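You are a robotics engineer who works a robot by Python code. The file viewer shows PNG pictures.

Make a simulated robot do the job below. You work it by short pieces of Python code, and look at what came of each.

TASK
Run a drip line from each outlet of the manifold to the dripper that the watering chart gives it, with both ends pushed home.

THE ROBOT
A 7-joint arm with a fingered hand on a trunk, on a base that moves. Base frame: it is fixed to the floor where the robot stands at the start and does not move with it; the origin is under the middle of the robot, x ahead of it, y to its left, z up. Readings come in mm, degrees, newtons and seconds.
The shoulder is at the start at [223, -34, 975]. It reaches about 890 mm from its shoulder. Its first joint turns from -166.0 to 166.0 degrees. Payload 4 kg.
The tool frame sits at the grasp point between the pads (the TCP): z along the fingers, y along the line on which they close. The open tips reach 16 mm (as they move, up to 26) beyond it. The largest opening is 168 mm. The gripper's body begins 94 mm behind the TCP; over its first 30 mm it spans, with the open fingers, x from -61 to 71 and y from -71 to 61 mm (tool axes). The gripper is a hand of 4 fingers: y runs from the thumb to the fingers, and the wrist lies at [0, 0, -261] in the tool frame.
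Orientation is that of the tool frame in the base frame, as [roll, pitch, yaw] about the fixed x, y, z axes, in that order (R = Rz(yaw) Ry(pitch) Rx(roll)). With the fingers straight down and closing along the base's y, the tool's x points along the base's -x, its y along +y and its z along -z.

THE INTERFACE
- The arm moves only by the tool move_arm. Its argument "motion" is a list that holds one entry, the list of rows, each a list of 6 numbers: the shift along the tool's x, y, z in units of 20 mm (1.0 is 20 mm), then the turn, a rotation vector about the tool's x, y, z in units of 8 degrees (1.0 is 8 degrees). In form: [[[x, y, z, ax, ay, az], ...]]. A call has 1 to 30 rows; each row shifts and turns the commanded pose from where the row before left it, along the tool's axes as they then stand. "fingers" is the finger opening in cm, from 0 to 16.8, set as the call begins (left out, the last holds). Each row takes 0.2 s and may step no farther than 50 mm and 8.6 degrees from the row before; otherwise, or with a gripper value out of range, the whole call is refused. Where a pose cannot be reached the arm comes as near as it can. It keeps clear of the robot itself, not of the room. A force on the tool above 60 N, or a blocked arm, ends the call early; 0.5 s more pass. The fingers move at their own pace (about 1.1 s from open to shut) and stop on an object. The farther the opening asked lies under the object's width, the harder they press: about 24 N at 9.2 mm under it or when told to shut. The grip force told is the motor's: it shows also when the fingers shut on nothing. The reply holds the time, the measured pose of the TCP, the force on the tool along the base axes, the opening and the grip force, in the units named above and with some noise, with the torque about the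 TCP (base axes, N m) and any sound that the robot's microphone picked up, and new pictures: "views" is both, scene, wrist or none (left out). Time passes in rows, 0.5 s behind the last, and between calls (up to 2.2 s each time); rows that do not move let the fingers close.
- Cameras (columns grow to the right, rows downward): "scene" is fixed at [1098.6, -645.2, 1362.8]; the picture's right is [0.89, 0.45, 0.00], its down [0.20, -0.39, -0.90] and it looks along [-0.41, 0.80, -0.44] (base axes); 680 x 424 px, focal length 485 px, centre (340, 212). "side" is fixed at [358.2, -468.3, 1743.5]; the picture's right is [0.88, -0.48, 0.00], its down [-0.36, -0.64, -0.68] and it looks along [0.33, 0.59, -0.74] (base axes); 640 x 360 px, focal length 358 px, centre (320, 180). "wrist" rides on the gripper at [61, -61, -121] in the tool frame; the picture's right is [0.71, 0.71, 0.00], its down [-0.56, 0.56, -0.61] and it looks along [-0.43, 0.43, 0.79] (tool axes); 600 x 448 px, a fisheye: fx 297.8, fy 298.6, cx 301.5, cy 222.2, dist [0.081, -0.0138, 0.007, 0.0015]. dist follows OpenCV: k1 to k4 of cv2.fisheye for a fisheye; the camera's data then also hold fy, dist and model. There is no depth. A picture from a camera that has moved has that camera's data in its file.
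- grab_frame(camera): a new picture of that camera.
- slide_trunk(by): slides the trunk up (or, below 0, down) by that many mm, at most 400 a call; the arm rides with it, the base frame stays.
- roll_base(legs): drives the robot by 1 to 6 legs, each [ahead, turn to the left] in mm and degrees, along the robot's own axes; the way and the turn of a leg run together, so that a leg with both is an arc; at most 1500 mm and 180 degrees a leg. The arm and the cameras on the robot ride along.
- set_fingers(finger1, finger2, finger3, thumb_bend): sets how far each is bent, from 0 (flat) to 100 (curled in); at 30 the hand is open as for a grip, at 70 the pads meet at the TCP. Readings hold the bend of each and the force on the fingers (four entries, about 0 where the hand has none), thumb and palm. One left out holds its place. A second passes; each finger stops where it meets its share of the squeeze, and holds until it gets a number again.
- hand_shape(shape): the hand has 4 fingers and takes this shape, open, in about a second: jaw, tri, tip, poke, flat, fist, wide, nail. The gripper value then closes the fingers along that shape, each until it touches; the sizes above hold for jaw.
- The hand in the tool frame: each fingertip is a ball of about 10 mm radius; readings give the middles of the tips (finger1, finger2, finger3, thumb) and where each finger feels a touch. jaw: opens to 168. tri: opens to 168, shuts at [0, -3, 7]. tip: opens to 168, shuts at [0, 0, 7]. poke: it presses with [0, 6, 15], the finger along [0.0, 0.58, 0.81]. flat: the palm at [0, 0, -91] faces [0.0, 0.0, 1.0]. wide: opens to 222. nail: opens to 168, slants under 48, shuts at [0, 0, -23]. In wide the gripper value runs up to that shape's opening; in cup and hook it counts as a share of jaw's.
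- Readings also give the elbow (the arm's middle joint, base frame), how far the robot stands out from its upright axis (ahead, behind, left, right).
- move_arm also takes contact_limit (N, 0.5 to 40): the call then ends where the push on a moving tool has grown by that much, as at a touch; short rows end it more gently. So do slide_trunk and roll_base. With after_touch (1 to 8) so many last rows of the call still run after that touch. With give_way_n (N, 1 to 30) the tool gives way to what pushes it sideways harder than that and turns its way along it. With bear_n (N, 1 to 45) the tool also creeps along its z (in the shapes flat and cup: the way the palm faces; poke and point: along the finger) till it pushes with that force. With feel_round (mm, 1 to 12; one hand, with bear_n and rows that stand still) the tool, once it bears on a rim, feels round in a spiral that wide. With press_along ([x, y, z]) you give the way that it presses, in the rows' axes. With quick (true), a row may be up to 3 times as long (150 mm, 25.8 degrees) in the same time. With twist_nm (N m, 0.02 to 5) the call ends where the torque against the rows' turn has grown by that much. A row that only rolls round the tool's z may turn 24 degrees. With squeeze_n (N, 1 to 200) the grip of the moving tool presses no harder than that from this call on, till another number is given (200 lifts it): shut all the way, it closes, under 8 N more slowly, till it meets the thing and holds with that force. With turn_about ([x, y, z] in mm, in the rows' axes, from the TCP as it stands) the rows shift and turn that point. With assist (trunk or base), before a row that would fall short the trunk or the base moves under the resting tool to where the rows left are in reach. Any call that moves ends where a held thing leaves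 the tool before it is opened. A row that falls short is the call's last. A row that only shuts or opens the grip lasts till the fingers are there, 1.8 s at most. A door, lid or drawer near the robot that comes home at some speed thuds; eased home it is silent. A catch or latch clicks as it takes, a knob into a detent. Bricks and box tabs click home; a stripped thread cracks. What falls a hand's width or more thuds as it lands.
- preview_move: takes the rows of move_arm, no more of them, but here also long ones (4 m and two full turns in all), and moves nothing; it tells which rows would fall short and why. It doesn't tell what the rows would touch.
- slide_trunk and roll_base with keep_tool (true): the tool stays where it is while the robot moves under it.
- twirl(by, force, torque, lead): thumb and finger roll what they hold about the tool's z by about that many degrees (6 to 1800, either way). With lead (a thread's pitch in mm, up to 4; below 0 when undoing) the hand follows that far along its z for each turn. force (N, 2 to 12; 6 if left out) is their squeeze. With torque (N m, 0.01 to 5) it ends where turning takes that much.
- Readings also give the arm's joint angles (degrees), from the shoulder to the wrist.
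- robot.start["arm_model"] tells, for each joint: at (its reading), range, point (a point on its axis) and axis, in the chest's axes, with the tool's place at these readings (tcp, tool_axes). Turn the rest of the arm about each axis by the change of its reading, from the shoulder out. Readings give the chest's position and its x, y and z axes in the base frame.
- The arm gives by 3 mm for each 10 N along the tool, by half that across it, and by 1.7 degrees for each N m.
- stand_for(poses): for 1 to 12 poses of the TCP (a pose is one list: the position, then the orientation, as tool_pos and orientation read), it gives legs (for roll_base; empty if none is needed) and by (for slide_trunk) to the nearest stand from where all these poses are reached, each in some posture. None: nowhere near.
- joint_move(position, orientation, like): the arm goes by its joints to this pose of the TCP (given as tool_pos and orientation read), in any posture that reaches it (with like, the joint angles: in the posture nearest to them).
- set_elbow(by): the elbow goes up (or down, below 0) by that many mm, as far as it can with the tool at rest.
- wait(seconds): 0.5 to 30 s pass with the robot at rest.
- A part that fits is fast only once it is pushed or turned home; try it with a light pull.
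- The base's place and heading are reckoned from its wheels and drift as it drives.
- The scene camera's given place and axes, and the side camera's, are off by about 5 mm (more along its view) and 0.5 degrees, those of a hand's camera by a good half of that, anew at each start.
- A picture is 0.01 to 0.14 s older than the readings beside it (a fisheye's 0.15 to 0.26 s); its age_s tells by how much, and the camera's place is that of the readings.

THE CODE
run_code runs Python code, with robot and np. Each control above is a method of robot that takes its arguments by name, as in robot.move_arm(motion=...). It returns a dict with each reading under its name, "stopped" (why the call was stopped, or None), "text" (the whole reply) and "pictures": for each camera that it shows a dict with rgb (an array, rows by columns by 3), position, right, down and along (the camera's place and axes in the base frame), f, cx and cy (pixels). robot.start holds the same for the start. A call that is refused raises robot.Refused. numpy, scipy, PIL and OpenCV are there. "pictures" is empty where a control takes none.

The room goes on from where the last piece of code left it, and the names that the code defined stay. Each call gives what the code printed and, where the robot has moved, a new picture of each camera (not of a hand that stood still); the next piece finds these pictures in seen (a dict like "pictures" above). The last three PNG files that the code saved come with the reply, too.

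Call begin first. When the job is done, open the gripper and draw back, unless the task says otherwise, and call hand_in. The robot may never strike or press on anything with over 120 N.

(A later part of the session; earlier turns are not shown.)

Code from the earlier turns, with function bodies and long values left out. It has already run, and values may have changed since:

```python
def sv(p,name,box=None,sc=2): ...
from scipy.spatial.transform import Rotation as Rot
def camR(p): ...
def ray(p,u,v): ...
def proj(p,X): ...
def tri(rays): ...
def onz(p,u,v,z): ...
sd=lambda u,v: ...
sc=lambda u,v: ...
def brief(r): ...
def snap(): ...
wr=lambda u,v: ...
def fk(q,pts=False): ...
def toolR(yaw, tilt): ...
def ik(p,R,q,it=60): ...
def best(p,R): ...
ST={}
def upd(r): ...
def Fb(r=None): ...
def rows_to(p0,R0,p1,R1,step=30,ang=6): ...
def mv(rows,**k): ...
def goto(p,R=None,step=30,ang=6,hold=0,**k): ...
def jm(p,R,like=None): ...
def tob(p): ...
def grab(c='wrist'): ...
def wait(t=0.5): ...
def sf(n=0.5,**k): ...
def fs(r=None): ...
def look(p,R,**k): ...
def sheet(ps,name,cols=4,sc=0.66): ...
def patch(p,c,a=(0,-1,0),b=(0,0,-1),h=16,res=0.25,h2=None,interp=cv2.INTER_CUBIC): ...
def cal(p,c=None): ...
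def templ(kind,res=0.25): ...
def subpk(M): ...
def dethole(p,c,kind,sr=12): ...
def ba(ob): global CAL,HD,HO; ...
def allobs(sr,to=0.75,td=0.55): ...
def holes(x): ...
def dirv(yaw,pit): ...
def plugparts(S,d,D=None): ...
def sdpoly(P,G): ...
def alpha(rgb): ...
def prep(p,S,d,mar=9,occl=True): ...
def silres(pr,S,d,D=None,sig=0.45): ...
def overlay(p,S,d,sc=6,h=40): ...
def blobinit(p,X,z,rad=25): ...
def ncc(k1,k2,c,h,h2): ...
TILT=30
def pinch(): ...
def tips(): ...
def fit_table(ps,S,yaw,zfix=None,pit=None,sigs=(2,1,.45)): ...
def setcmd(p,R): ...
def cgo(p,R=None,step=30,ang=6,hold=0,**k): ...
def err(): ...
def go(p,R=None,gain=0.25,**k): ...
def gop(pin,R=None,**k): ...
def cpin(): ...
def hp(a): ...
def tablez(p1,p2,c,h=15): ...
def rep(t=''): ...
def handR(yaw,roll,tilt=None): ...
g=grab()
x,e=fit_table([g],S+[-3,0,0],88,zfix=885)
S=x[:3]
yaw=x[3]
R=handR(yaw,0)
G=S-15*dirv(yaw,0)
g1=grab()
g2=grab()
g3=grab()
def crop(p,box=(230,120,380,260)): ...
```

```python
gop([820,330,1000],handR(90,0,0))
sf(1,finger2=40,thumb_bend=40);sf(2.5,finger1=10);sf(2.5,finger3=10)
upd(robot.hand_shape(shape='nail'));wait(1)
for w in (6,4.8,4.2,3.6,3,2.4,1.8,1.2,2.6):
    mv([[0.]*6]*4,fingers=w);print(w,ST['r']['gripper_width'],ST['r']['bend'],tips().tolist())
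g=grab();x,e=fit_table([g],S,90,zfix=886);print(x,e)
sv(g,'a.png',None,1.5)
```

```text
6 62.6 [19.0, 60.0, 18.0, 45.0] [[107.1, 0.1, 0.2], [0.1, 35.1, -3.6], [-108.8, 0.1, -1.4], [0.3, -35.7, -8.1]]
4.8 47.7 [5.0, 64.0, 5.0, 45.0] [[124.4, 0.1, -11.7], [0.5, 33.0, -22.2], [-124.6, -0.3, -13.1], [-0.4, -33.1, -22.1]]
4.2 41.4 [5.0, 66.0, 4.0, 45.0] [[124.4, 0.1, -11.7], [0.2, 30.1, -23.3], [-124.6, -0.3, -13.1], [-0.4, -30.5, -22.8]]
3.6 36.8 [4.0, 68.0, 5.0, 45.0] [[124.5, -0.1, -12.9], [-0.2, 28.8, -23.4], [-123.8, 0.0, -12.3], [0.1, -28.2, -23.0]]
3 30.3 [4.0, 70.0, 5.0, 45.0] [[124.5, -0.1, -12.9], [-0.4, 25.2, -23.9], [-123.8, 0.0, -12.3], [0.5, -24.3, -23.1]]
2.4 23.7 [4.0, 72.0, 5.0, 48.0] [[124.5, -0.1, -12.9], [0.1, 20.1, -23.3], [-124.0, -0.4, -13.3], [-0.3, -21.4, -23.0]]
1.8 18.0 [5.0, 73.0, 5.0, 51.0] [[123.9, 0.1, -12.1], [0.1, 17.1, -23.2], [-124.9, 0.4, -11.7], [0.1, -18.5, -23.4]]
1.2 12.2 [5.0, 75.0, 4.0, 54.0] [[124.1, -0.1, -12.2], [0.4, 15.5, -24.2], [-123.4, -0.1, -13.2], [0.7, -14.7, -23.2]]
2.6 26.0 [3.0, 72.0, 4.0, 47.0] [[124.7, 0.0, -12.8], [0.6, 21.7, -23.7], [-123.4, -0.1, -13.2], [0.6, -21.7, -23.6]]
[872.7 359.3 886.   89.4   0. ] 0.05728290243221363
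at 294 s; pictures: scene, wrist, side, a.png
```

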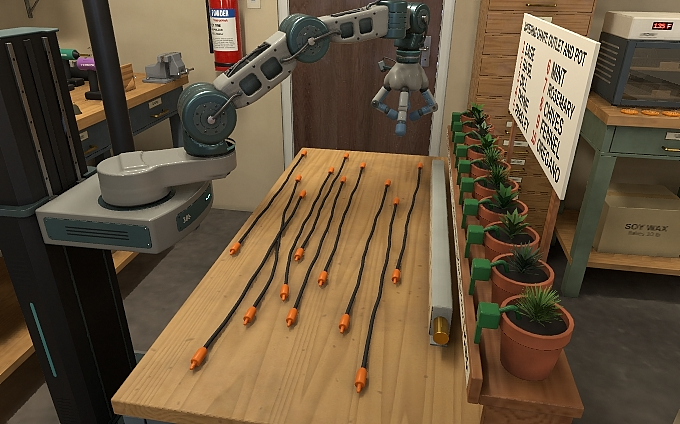

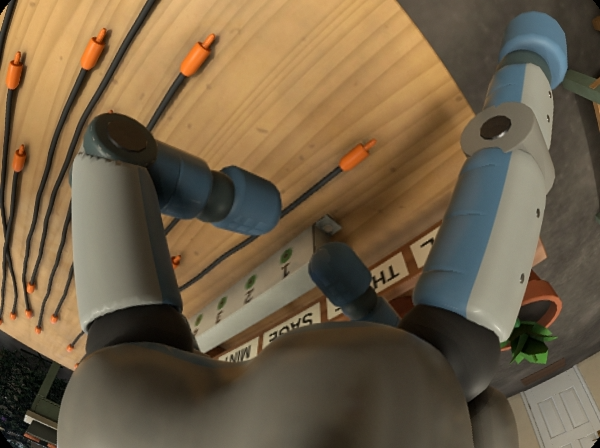

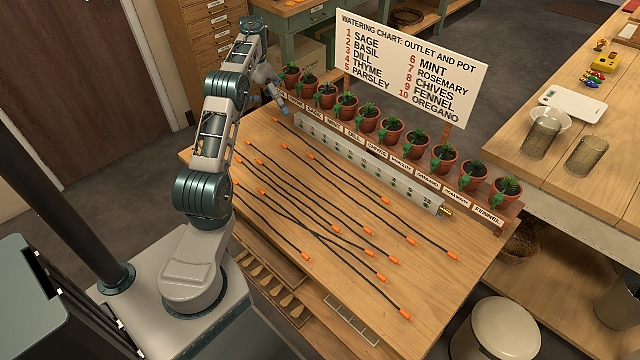

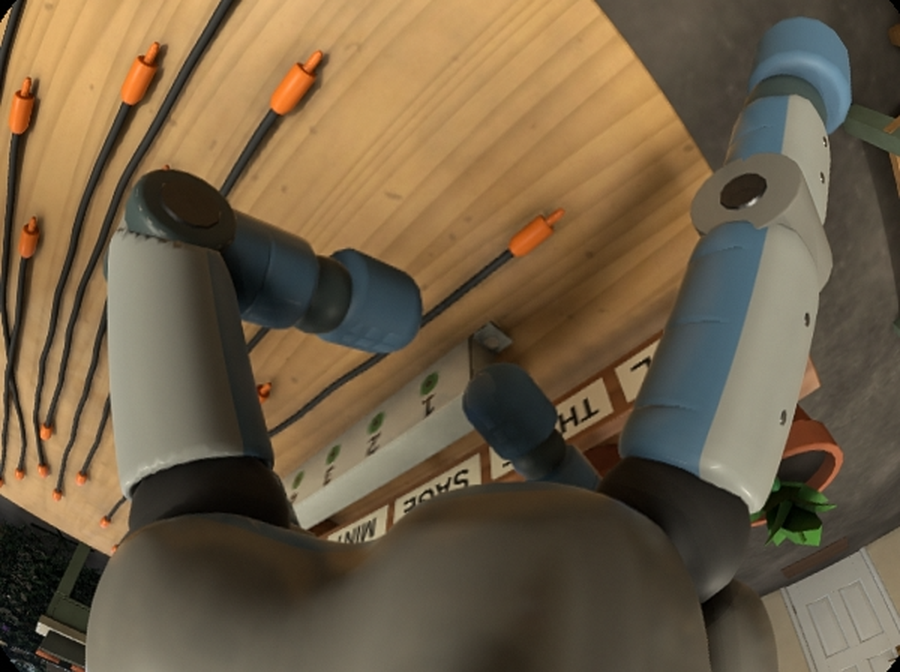

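```python
upd(robot.hand_shape(shape='tip'));mv([[0.]*6]*4,fingers=12);wait(1)
def fold():
    sf(1,finger1=0,finger2=45,thumb_bend=45)
    for i in range(8):
        sf(1,finger3=100)
        if ST['r']['bend'][2]>=99: break
    for i in range(8):
        sf(1,finger1=89)
        if ST['r']['bend'][0]>=86: break
    sf(1,finger2=63,thumb_bend=63);fs()
fold()
def settle_z(G,R,z,tol=.35,n=6):
    for i in range(n):
        e=np.r_[G[:2],z]-pinch()
        if abs(e[2])<tol and np.linalg.norm(e[:2])<1.2: break
        go(ST['cp']+e*.6,gain=0)
S=np.array([872.7,359,886]);yaw=89.5;R=handR(yaw,0);G=S-15*dirv(yaw,0)
gop([G[0],G[1],915],R);sf(.7,finger2=66,thumb_bend=66)
gop([G[0],G[1],894],R,squeeze_n=8);settle_z(G,R,892.6);rep('down')
upd(robot.set_fingers(finger2=72,thumb_bend=72));rep(72)
wait(.5);rep('w')
g1=grab()
go(ST['cp']+[0,0,16],gain=0,step=4);rep('up')
g2=grab()
wait(2);rep('later');g3=grab()
sheet([crop(q) for q in (g1,g2,g3)],'a.png',3,3.4)
```

```text
[84.0, 52.0, 100.0, 58.0] [[-13.0, -0.4, -18.0], [-0.6, 48.4, 8.9], [22.7, 0.4, -53.0], [0.3, -38.0, 8.2]] [0.0, 0.0, 0.1, 0.0, 0.0, 0.0] 33.2
off [-4.1  3.3  1.  -0.2 -1.   0.1] [-24.0, 6.8, 50.1, 65.1, -41.6, 45.5, 53.6]
down pin [872.3 343.9 892.3] F [-4.5  1.  -2.4] grip 2.2 [63.0, 66.0] [[0.4, 24.7, 6.0], [0.0, -18.9, 6.9]] 4.6 0.0 [[1.5, 68.2, -49.3], None]
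72 pin [875.6 343.9 894. ] F [-2.3  0.2 -1.3] grip 0.5 [64.0, 73.0] [[0.2, 20.6, 7.0], [-0.1, -8.2, 5.2]] 0.8 0.2 [[1.5, 66.6, -47.5], None]
w pin [875.6 343.7 894. ] F [-0.4  0.3 -0.3] grip 0.0 [65.0, 72.0] [[-0.2, 20.1, 5.5], [-0.1, -6.5, 4.7]] 0.0 0.0 [None, None]
up pin [874.7 342.5 910.4] F [ 0.3  0.2 -1. ] grip 0.1 [65.0, 72.0] [[-0.2, 20.1, 5.5], [-0.1, -6.5, 4.7]] 0.1 0.1 [None, None]
later pin [874.8 342.3 910.4] F [ 0.   0.  -0.1] grip 0.0 [65.0, 72.0] [[-0.2, 20.1, 5.5], [-0.1, -6.5, 4.7]] 0.0 0.0 [None, None]
at 349 s; pictures: scene, wrist, side, a.png
```

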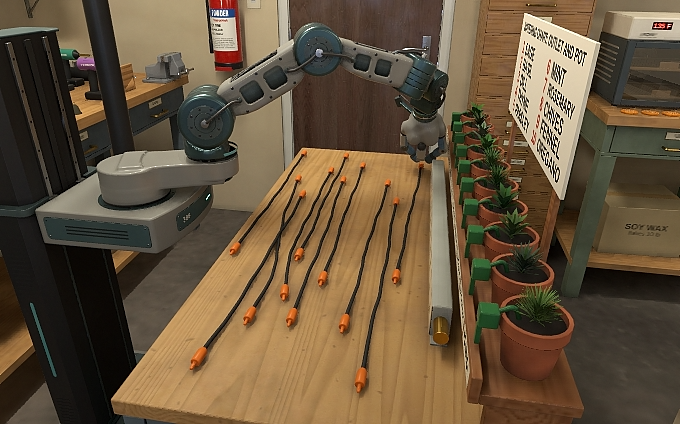

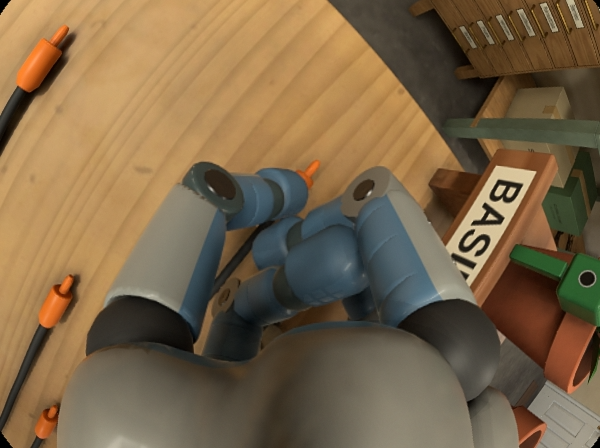

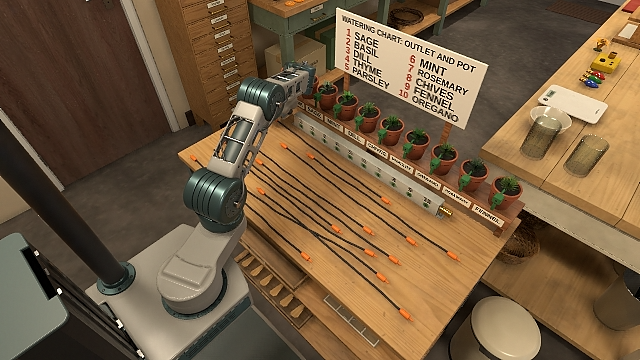

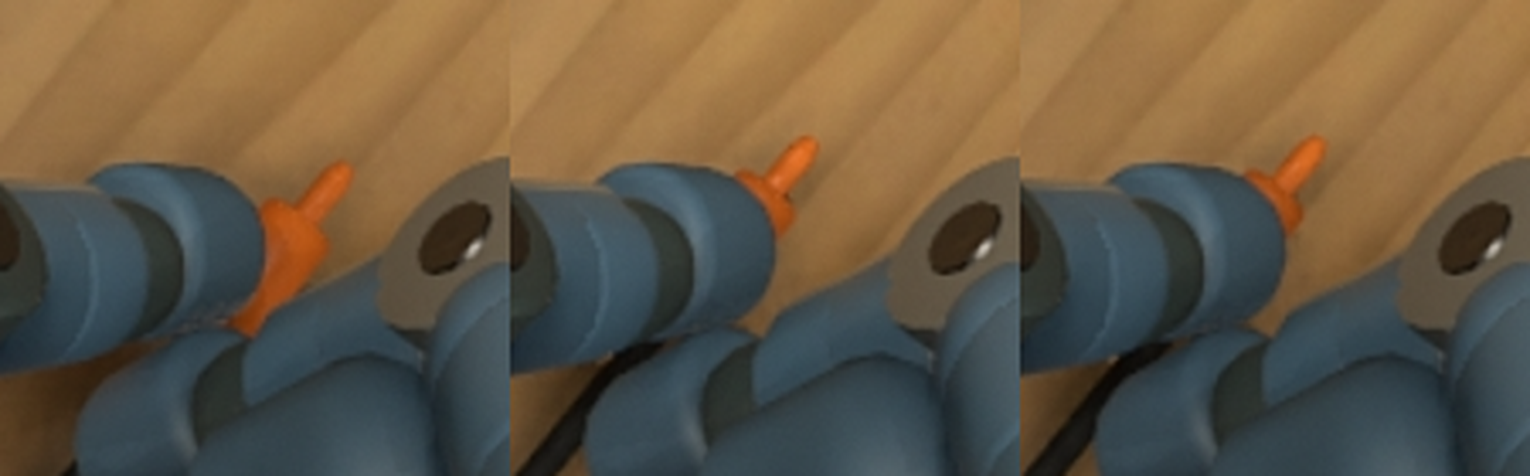

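```python
go(ST['cp']+[-30,0,25]);sf(1,finger2=63,thumb_bend=63,finger1=89);fs()
def find(X,yaw,tilt=None,back=15,side=28,up=55,z=886,roll=0):
    # look at a lying plug (shoulder about X) from beside the pinch, fit its place
    R=handR(yaw,roll,tilt);d=dirv(yaw,0);l=np.array([-d[1],d[0],0])
    gop(np.r_[X[:2],z]-back*d+side*l+[0,0,up],R);wait(.5);g=grab()
    b=blobinit(cal(g),np.r_[X[:2],z]-12*d,z,35)
    x,e=fit_table([g],b[1]+11*d,yaw,zfix=z,sigs=(3,1.5,.45));ST['g']=g
    return x[:3],x[3],e
gop([760,300,960],handR(90,0))
S,yaw,e=find(np.array([713,318.]),90);print(S,yaw,e)
R=handR(yaw,0);G=S-15*dirv(yaw,0)
gop([G[0],G[1],915],R);sf(.7,finger2=66,thumb_bend=66)
gop([G[0],G[1],894],R,squeeze_n=10);settle_z(G,R,892.6);rep('down')
upd(robot.set_fingers(finger2=72,thumb_bend=72));rep(72)
wait(.5);rep('w')
g1=grab()
go(ST['cp']+[0,0,16],gain=0,step=4);rep('up')
g2=grab()
wait(2);rep('later');g3=grab()
sheet([crop(q) for q in (g1,g2,g3)],'a.png',3,3.4)
```

```text
[86.0, 63.0, 100.0, 62.0] [[-14.6, 0.5, -22.8], [-0.4, 24.3, 7.2], [23.3, -0.2, -53.8], [0.9, -24.1, 5.4]] [0.0, 0.0, 0.0, 0.1, 0.0, 0.1] 26.4
[719. 330. 886.] 89.9944277733683 0.18211560913071717
down pin [718.7 315.6 892.8] F [-0.7 -1.   0.7] grip 0.4 [66.0, 66.0] [[-0.4, 18.1, 6.2], [0.1, -17.5, 5.7]] 0.5 0.0 [[-6.3, 17.4, 17.8], None]
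72 pin [717.6 315.8 894.3] F [-0.2 -0.3  1.5] grip 7.7 [66.0, 70.0] [[0.3, 15.5, 8.4], [-0.2, -8.7, 7.4]] 9.4 5.7 [[-3.5, 13.3, 14.5], [-1.3, -1.4, 9.7]]
w pin [717.3 315.9 894.5] F [-1.6 -0.7  4.4] grip 7.8 [66.0, 72.0] [[0.0, 16.9, 9.3], [-0.2, -6.9, 5.3]] 9.8 5.5 [[-3.3, 12.6, 15.6], [-2.0, -0.5, 9.0]]
STOPPED stopped in row 4: the held thing left the tool; the commanded pose is now the measured one
up pin [717.7 314.8 902.1] F [0.9 0.2 0.2] grip 0.0 [69.0, 72.0] [[-0.2, 11.6, 7.8], [-0.2, -6.9, 5.3]] 0.1 0.0 [None, None]
later pin [717.7 314.8 902.3] F [-0.1  0.1 -0.1] grip 0.1 [69.0, 72.0] [[-0.2, 11.6, 7.8], [-0.2, -6.9, 5.3]] 0.1 0.0 [None, None]
at 365 s; pictures: scene, wrist, side, a.png
```

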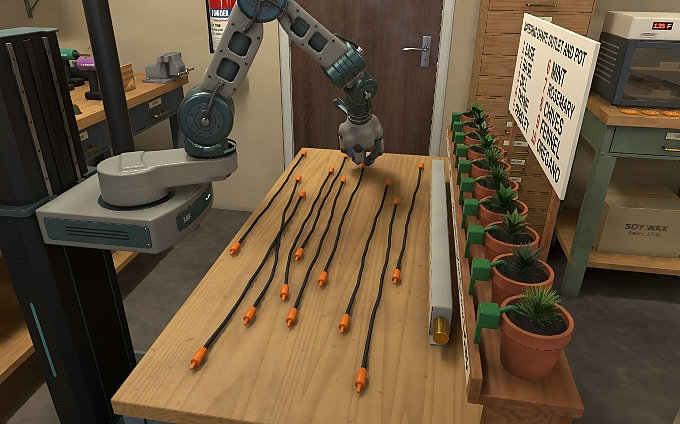

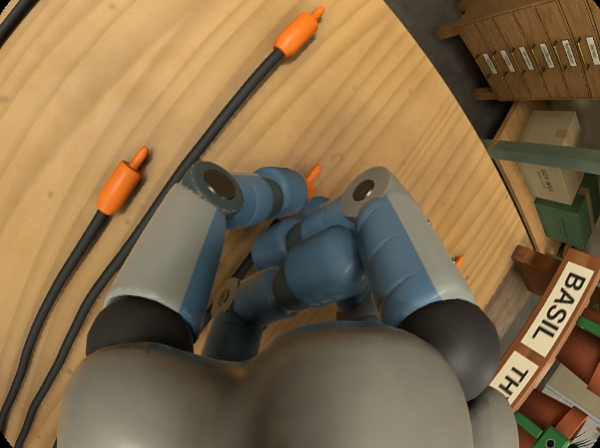

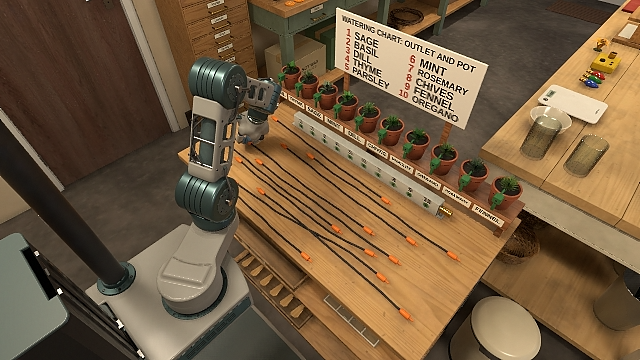

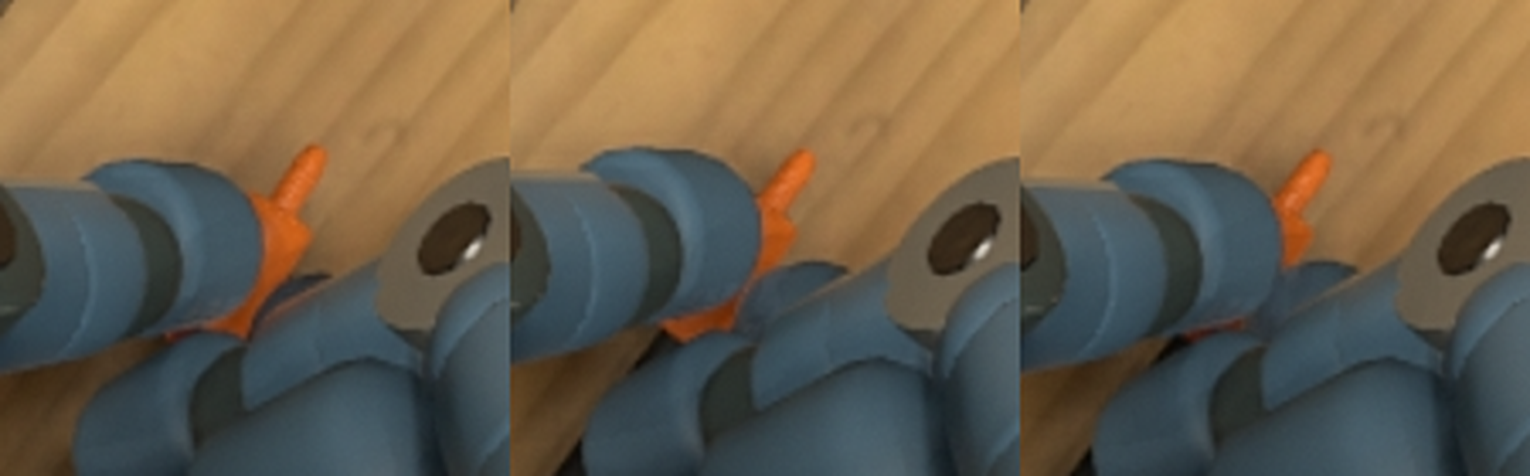

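```python
go(ST['cp']+[0,0,90],squeeze_n=200)
sf(1,finger2=40,thumb_bend=40);sf(3,finger1=0);sf(2,finger3=60,finger2=0);sf(1.5,finger3=62,thumb_bend=62);fs()
TILT=55
Rz45=Rot.from_euler('z',-45,degrees=True).as_matrix()
def handR(yaw,roll=0,tilt=None):
    return Rot.from_rotvec(np.radians(roll)*dirv(yaw,0)).as_matrix()@toolR(yaw,TILT if tilt is None else tilt)@Rz45
PZ=np.array([-12.,-12,7])
def prev(p,R):
    return robot.preview_move(motion=[rows_to(ST['cp'],ST['cR'],np.array(p,float)-R@PZ,R,40,8)])['text']
R=handR(90);print(prev([719,315,990],R))
gop([719,315,990],R);print(ST['r']['joint angles']);print(prev([719,315,890],R))
gop([719,315,930],R);wait(.5);g=grab()
x,e=fit_table([g],np.array([721,330,886.]),90,zfix=886);print(x,e,ST['r']['joint angles'])
sv(overlay(cal(g),x[:3],dirv(x[3],0)),'a.png',None,1)
```

```text
[0.0, 0.0, 62.0, 62.0] [[125.9, 0.8, -15.0], [-0.7, 125.8, -14.8], [-25.9, -0.1, 6.3], [0.7, -26.5, 7.8]] [0.1, 0.1, 0.0, 0.1, 0.1, 0.0] 115.8
every row is in reach
fingertips at the last pose, as now bent (base frame): [[501.0, 522.0, 1090.0], [671.0, 574.0, 1090.0], [616.0, 511.0, 990.0], [581.0, 501.0, 989.0]]
[-16.8, 9.1, 16.6, 123.5, -57.2, 15.7, -7.2]
every row is in reach
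fingertips at the last pose, as now bent (base frame): [[500.0, 523.0, 989.0], [671.0, 574.0, 989.0], [616.0, 511.0, 889.0], [580.0, 500.0, 888.0]]
[727.3 331.4 886.   85.3   0. ] 0.1332103886417681 [-16.7, 8.5, 26.7, 125.7, -54.8, 8.5, -17.2]
at 382 s; pictures: scene, wrist, side, a.png
```

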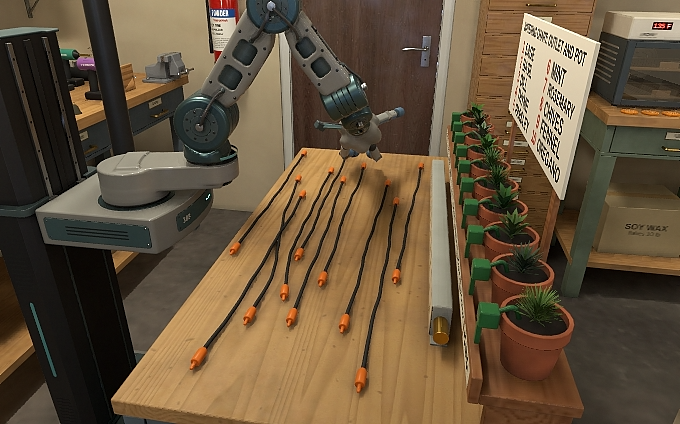

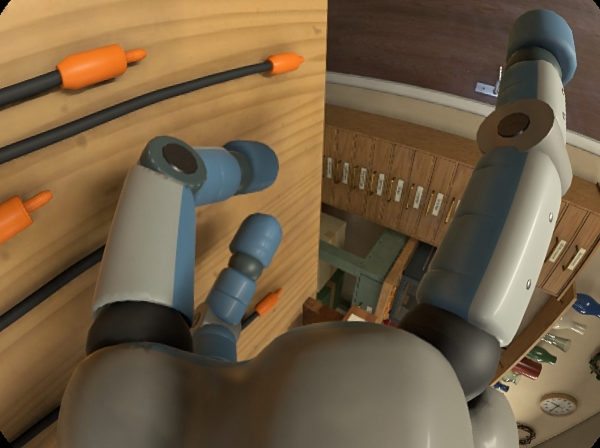

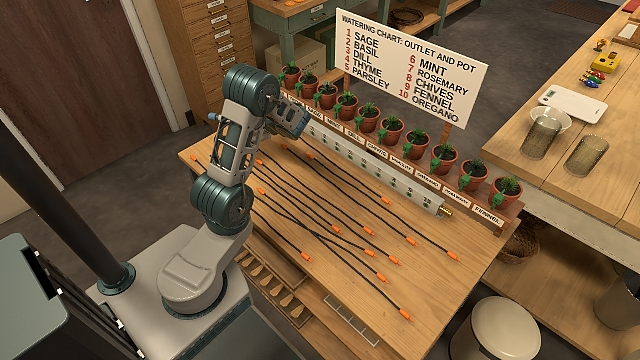

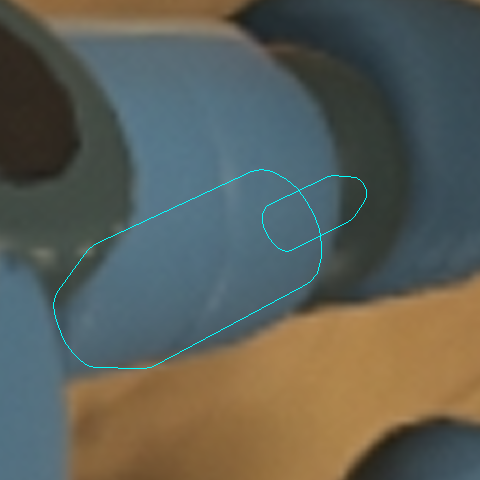

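```python
def find(X,yaw,back=75,side=0,up=35,z=886.5):
    R=handR(yaw);d=dirv(yaw,0);l=np.array([-d[1],d[0],0])
    gop(np.r_[X[:2],z]-back*d+side*l+[0,0,up],R);wait(.5);g=grab()
    b=blobinit(cal(g),np.r_[X[:2],z]-12*d,z,30)
    x,e=fit_table([g],b[1]+11*d,yaw,zfix=z,sigs=(3,1.5,.45));ST['g']=g
    return x[:3],x[3],e
def rep(t=''):
    r=ST['r'];tc=r.get('touch')or[None]*4
    print(t,'pin',pinch(),'F',Fb(),'grip',r['grip_force'],r['bend'][2:],r['fingertips'][2:],r['finger forces'][2],r['finger forces'][4],tc[2:])
S,yaw,e=find(np.array([722,330.]),90);print(S,yaw,e);o1=overlay(cal(ST['g']),S,dirv(yaw,0),6,50)
R=handR(yaw);G=S-15*dirv(yaw,0)
gop([G[0],G[1],912],R);gop([G[0],G[1],900],R);rep('above')
gop([G[0],G[1],884],R,step=2,contact_limit=2.5,gain=0);wait(.5);rep('down')
print([None if t is None else ST['p']+ST['R']@np.array(t) for t in ST['r'].get('touch',[])],ST['p']+tips()[2:]@ST['R'].T)
g1=grab()
sheet([o1,overlay(cal(g1),S,dirv(yaw,0),6,50)],'a.png',2,1)
```

```text
[720.4 328.3 886.5] 91.78190191728135 0.12820570460497913
above pin [719.2 312.2 901. ] F [ 1.4 -0.6 -0.7] grip 0.2 [62.0, 62.0] [[-25.9, -0.1, 6.3], [-0.3, -26.9, 7.0]] 0.0 0.1 [None, None]
STOPPED stopped in row 7: the force on the tool changed by as much as was asked; the commanded pose now lies on the row's line, as far along as the tool got
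down pin [720.8 313.9 892.6] F [0.4 0.8 3.1] grip 0.9 [62.0, 61.0] [[-28.0, -0.3, 6.7], [-0.2, -27.0, 5.9]] 1.1 1.3 [[-34.9, -6.2, 10.1], [-6.0, -35.2, 10.5]]
[None, None, array([741.3, 310.2, 880.9]), array([700.3, 309.1, 880.6])] [[740.5 312.6 890.2]
 [702.  311.1 891.4]]
at 387 s; pictures: scene, wrist, side, a.png
```

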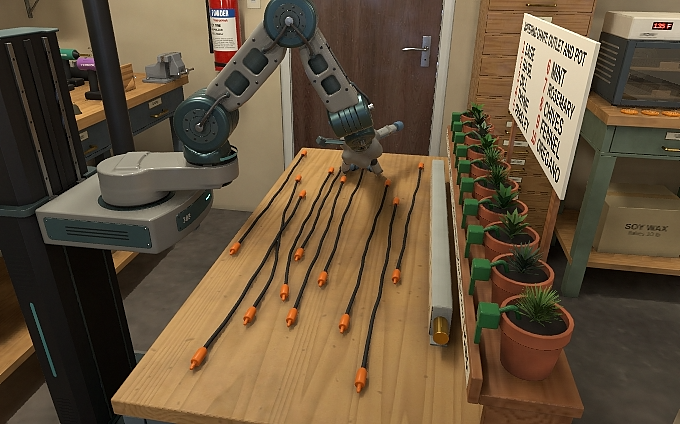

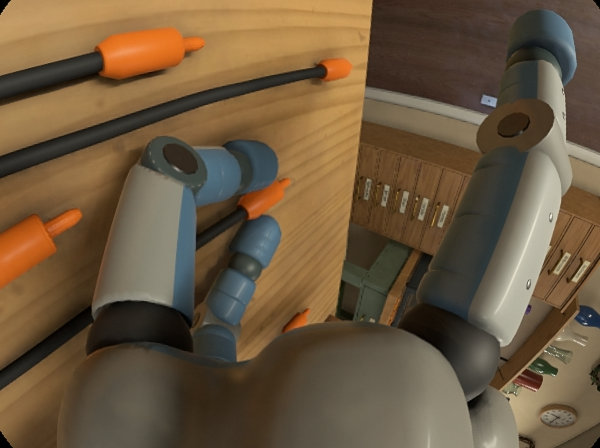

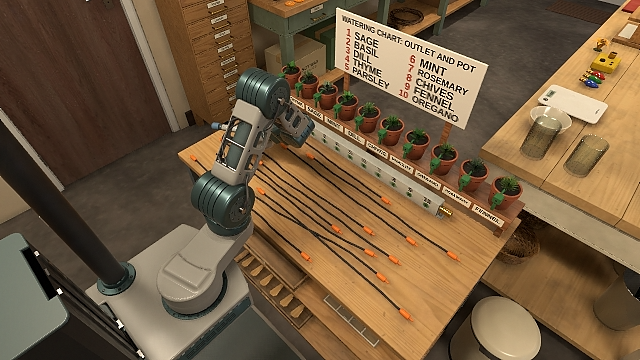

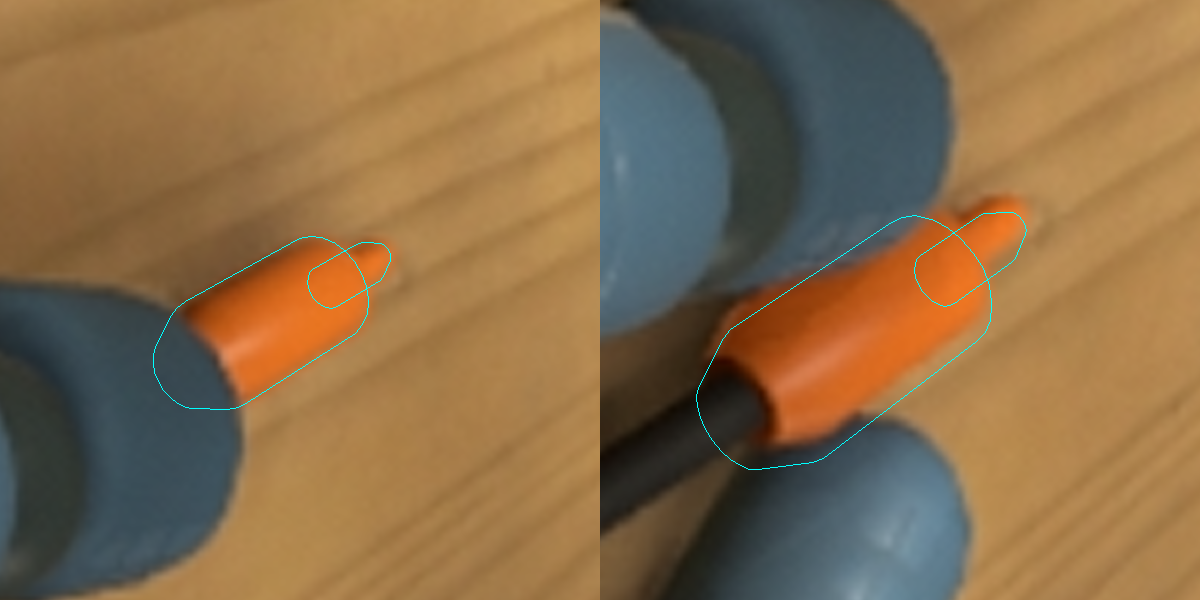

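```python
def W(): return (ST['p']+tips()[2:]@ST['R'].T)
sf(.5,finger3=64,thumb_bend=64);rep(64);print(W())
go(ST['cp']+[0,0,-2.5],gain=0,squeeze_n=10);rep('lower');print(W())
upd(robot.set_fingers(finger3=72,thumb_bend=72));rep(72);print(W())
wait(.5);rep('w');print(W())
g1=grab()
go(ST['cp']+[0,0,16],gain=0,step=4);rep('up')
g2=grab()
wait(2);rep('later');g3=grab()
def crop(p,box=(190,120,340,270)): return p['rgb'][box[1]:box[3],box[0]:box[2]]
sheet([crop(q) for q in (g1,g2,g3)],'a.png',3,3.4)
```

```text
64 pin [720.1 313.3 891.3] F [ 0.3 -0.  -0.1] grip 0.0 [64.0, 64.0] [[-22.0, 0.6, 7.2], [0.1, -21.1, 6.7]] 0.0 0.0 [None, None]
[[736.1 315.  892.6]
 [705.1 313.7 893.2]]
lower pin [720.1 311.7 889.2] F [0.6 0.7 0.5] grip 0.5 [64.0, 64.0] [[-22.0, 0.1, 5.9], [0.1, -21.1, 6.7]] 0.7 0.6 [[-27.4, -6.0, 10.9], [-6.3, -27.6, 12.3]]
[[735.7 312.2 891. ]
 [705.1 312.2 891.1]]
72 pin [720.9 311.9 890. ] F [-0.  -0.5  0.8] grip 5.8 [64.0, 69.0] [[-20.6, 0.7, 9.5], [0.2, -16.5, 10.2]] 7.7 4.9 [[-20.4, -4.6, 11.7], [-6.8, -12.8, 9.8]]
[[735.8 316.1 890.9]
 [708.9 317.2 892.6]]
w pin [720.7 311.  890.3] F [-0.8 -1.5  4.3] grip 13.7 [63.0, 70.0] [[-22.5, -0.3, 9.8], [-0.2, -12.4, 7.6]] 17.0 9.7 [[-19.9, -5.6, 14.3], [-5.7, -12.4, 9.8]]
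[[736.3 314.3 889.4]
 [711.9 315.9 896.6]]
STOPPED stopped in row 3: the held thing left the tool; the commanded pose is now the measured one
up pin [720.5 313.6 892.8] F [-0.   0.6 -0.5] grip 0.0 [66.0, 73.0] [[-16.3, 0.1, 9.4], [0.5, 1.1, 2.1]] 0.0 0.0 [None, None]
later pin [720.6 313.5 892.7] F [ 0.   0.  -0.1] grip 0.0 [66.0, 73.0] [[-16.3, 0.1, 9.4], [0.5, 1.1, 2.1]] 0.0 0.0 [None, None]
at 394 s; pictures: scene, wrist, side, a.png
```

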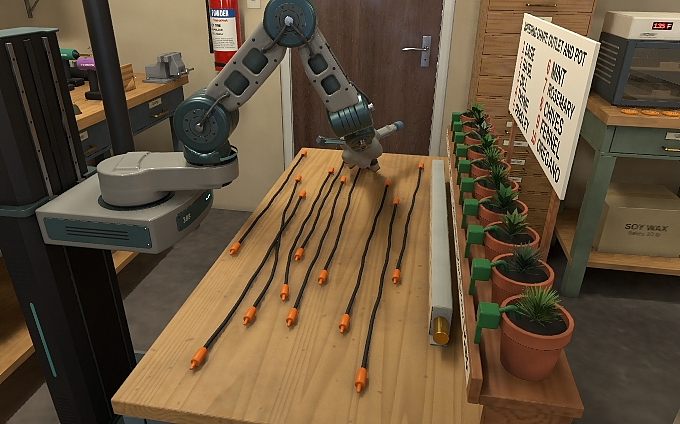

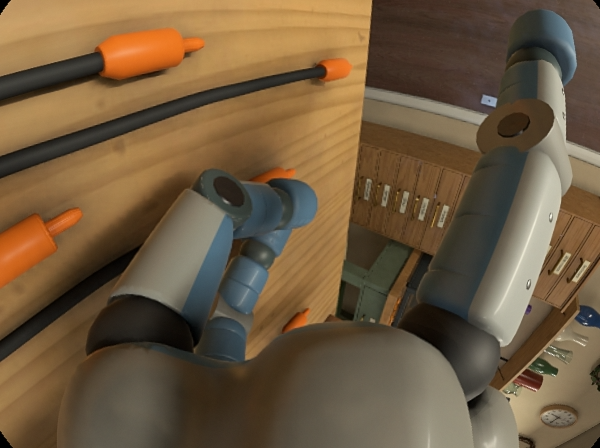

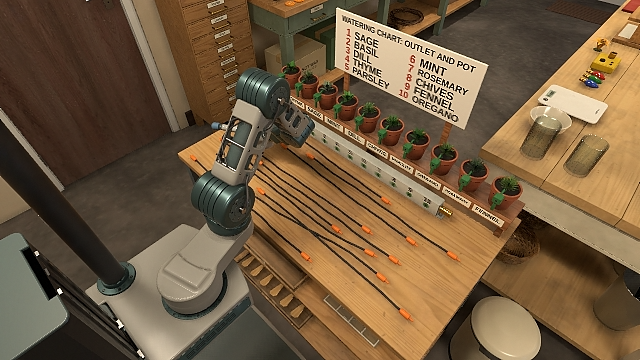

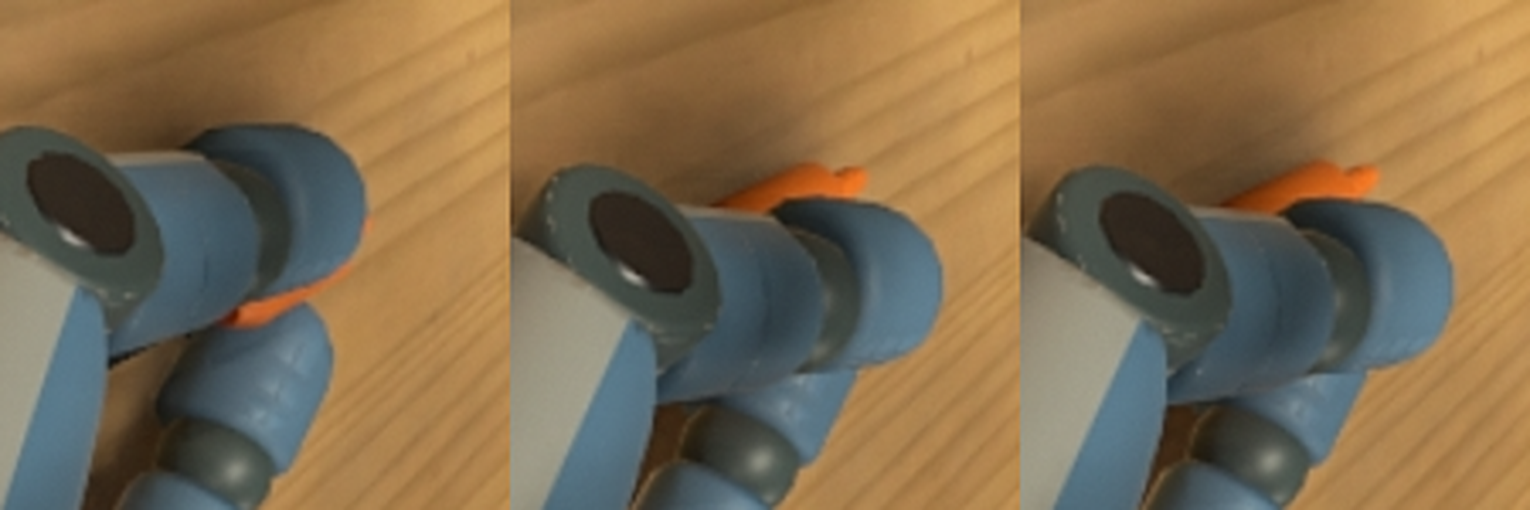

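```python
go(ST['cp']+[0,0,30]);sf(1,finger3=62.5,thumb_bend=62.5);fs()
def approach(X,yaw,back=15):
    S,yaw,e=find(X,yaw,back=85,up=30);print('plug',S,round(yaw,1),round(e,2))
    R=handR(yaw);G=S-back*dirv(yaw,0)
    gop([G[0],G[1],915],R);gop([G[0],G[1],898],R)
    return S,yaw,R,G
S,yaw,R,G=approach(np.array([717,328.]),90)
gop([G[0],G[1],892],R,gain=0,squeeze_n=5);rep('down');print(W())
sf(.5,finger3=64,thumb_bend=64);rep(64);print(W())
go(ST['cp']+[0,0,890.6-W()[:,2].mean()],gain=0);rep('lower');print(W())
for b in (64.5,65,65.5,66):
    upd(robot.set_fingers(finger3=b,thumb_bend=b));rep(b);print(W().ravel())
    if min(ST['r']['finger forces'][2],ST['r']['finger forces'][4])>2: break
wait(.5);rep('w');print(W())
g1=grab()
go(ST['cp']+[0,0,16],gain=0,step=4);rep('up')
g2=grab()
wait(2);rep('later');g3=grab()
sheet([crop(q) for q in (g1,g2,g3)],'a.png',3,3.4)
```

```text
[0.0, 0.0, 62.0, 62.0] [[125.9, 0.8, -15.0], [-0.7, 125.8, -14.8], [-26.6, -0.1, 6.8], [-0.1, -25.5, 6.8]] [0.0, 0.0, 0.1, 0.0, 0.1, 0.1] 115.7
plug [716.5 336.1 886.5] 84.8 0.22
down pin [714.4 321.4 892.7] F [ 0.5 -0.4 -0.4] grip 0.0 [62.0, 62.0] [[-26.6, -0.1, 6.8], [-0.1, -25.5, 6.8]] 0.0 0.0 [None, None]
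[[732.9 318.5 891.1]
 [696.4 322.2 892. ]]
64 pin [713.9 321.2 892.9] F [-0.1 -0.3  0.1] grip 0.0 [64.0, 64.0] [[-22.4, -0.4, 6.7], [-1.0, -22.0, 7.3]] 0.0 0.0 [None, None]
[[729.5 320.1 893.7]
 [699.2 323.2 893.4]]
lower pin [715.1 320.1 888.6] F [-0.5  0.9  1.1] grip 0.9 [64.0, 64.0] [[-22.4, -0.4, 6.7], [-1.0, -22.0, 7.3]] 0.4 0.6 [[-26.3, -5.9, 11.0], [-5.5, -27.2, 11.6]]
[[730.6 319.  889.4]
 [700.3 322.1 889.1]]
64.5 pin [714.9 320.1 888.8] F [-0.   0.2  0.5] grip 0.5 [64.0, 64.0] [[-22.4, -0.4, 6.7], [-1.0, -22.0, 7.3]] 0.9 0.0 [[-28.2, -6.2, 11.8], None]
[730.5 319.  889.6 700.2 322.1 889.3]
65 pin [715.  320.2 888.5] F [-0.1 -0.5  0.5] grip 1.9 [65.0, 65.0] [[-20.1, 0.5, 7.0], [0.6, -19.4, 7.0]] 2.0 2.0 [[-15.9, -7.3, 7.4], [-6.9, -14.5, 8.4]]
[729.6 320.7 890.9 701.1 323.6 891.6]
65.5 pin [715.1 320.2 888.5] F [-0.2  0.2  0.1] grip 1.1 [65.0, 66.0] [[-21.5, -0.8, 7.0], [0.0, -19.7, 6.2]] 1.1 1.1 [[-15.6, -7.4, 8.8], [-7.9, -14.5, 8.2]]
[729.7 319.6 889.4 701.3 322.5 891.5]
66 pin [715.  320.  888.8] F [-0.1 -0.1  0.3] grip 2.5 [64.0, 67.0] [[-20.9, 0.1, 8.0], [-0.3, -17.6, 6.7]] 2.8 1.7 [[-19.8, -6.2, 10.4], [-6.3, -14.3, 8.9]]
[730.  320.8 890.  703.  323.3 892.6]
w pin [715.  320.  888.8] F [ 0.4 -0.4  0.8] grip 2.4 [64.0, 67.0] [[-20.9, 0.1, 8.0], [-0.3, -17.6, 6.7]] 2.9 1.8 [[-19.8, -6.5, 10.2], [-6.9, -14.5, 8.9]]
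[[730.  320.8 890. ]
 [703.  323.3 892.6]]
up pin [714.7 320.5 905.7] F [ 0.   0.5 -0.3] grip 1.8 [64.0, 67.0] [[-20.9, 0.1, 8.0], [-0.3, -17.6, 6.7]] 1.8 1.7 [[-16.0, -6.4, 8.9], [-7.1, -14.3, 9.4]]
later pin [714.7 320.6 905.6] F [ 0.  -0.1 -0. ] grip 2.0 [64.0, 67.0] [[-20.9, 0.1, 8.0], [-0.3, -17.6, 6.7]] 1.8 1.6 [[-15.8, -6.7, 8.4], [-7.0, -14.4, 9.7]]
at 411 s; pictures: scene, wrist, side, a.png
```

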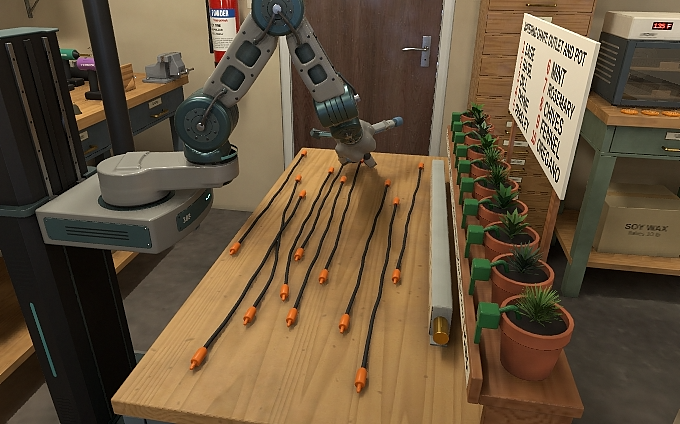

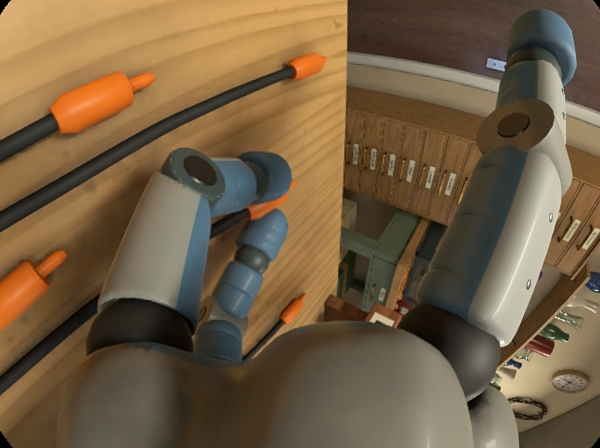

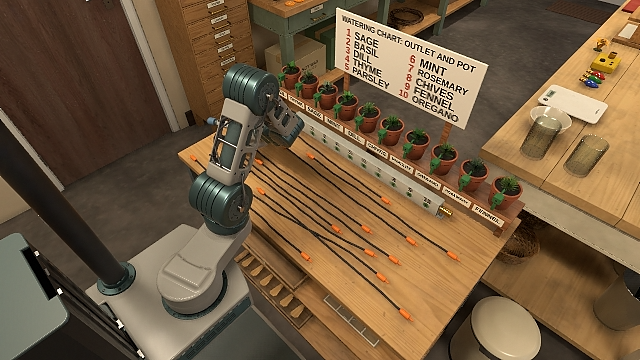

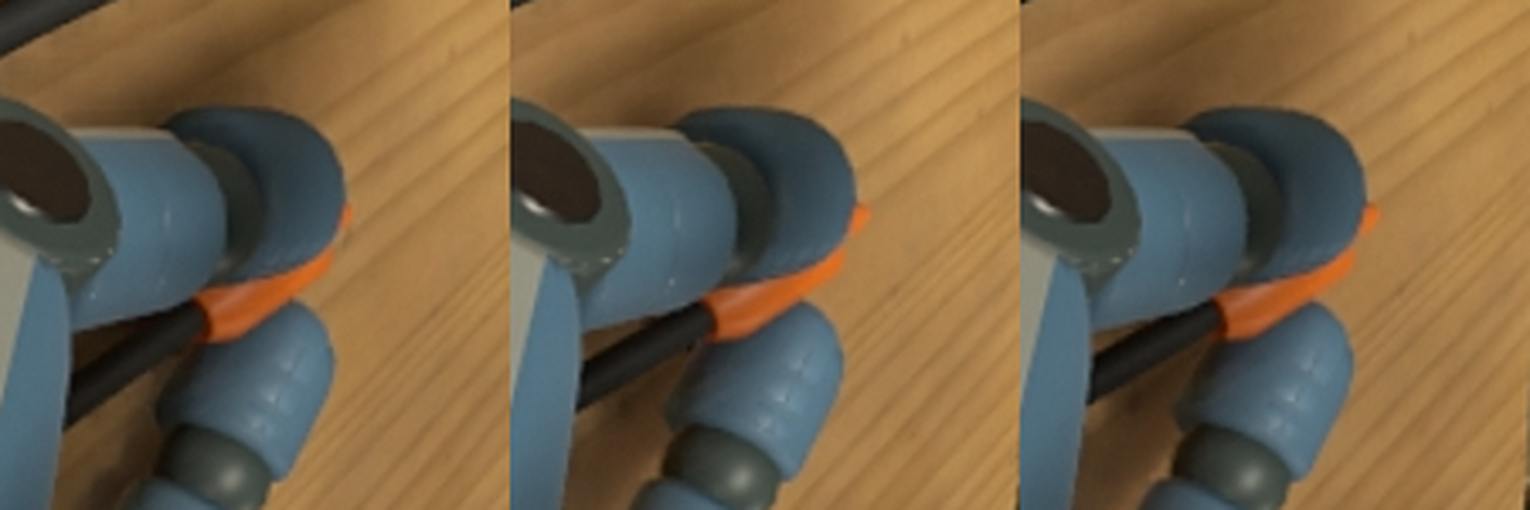

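```python
ims=[]
for sq,b in ((5,66.5),(5,67),(8,67),(8,67.5),(12,68),(16,68.5)):
    mv([[0.]*6],squeeze_n=sq)
    upd(robot.set_fingers(finger3=b,thumb_bend=b));wait(1);rep((sq,b));ims.append(crop(grab()))
    if ST['r']['finger forces'][2]<.5: break
sheet(ims,'a.png',3,3)
```

```text
(5, 66.5) pin [714.9 320.7 905.5] F [ 0.   0.  -0.1] grip 0.8 [65.0, 66.0] [[-19.6, -0.3, 7.9], [0.5, -19.1, 7.6]] 1.7 1.7 [[-16.4, -6.1, 9.0], [-7.1, -14.5, 9.4]]
(5, 67) pin [714.9 320.7 905.5] F [ 0.2  0.  -0.1] grip 2.9 [64.0, 68.0] [[-20.9, 0.7, 9.5], [0.3, -16.7, 7.5]] 3.0 2.8 [[-16.2, -6.8, 9.3], [-7.1, -13.9, 10.5]]
(8, 67) pin [714.9 320.7 905.5] F [-0.1  0.  -0.2] grip 4.1 [65.0, 67.0] [[-18.7, -0.2, 8.8], [-0.2, -16.9, 7.4]] 4.1 3.7 [[-15.0, -5.7, 9.8], [-6.6, -13.3, 9.7]]
(8, 67.5) pin [714.9 320.7 905.5] F [-0.   0.1 -0.1] grip 3.4 [63.0, 67.0] [[-20.9, 0.7, 9.6], [0.2, -14.2, 6.2]] 3.6 3.5 [[-17.3, -6.3, 10.6], [-7.2, -12.6, 8.7]]
STOPPED stopped in row 1: the held thing left the tool; the commanded pose is now the measured one
(12, 68) pin [714.9 320.7 905.5] F [0.1 0.1 0.5] grip 0.1 [68.0, 68.0] [[-14.2, 0.2, 5.7], [0.4, -13.6, 6.7]] 0.1 0.0 [None, None]
at 424 s; pictures: scene, wrist, side, a.png
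```

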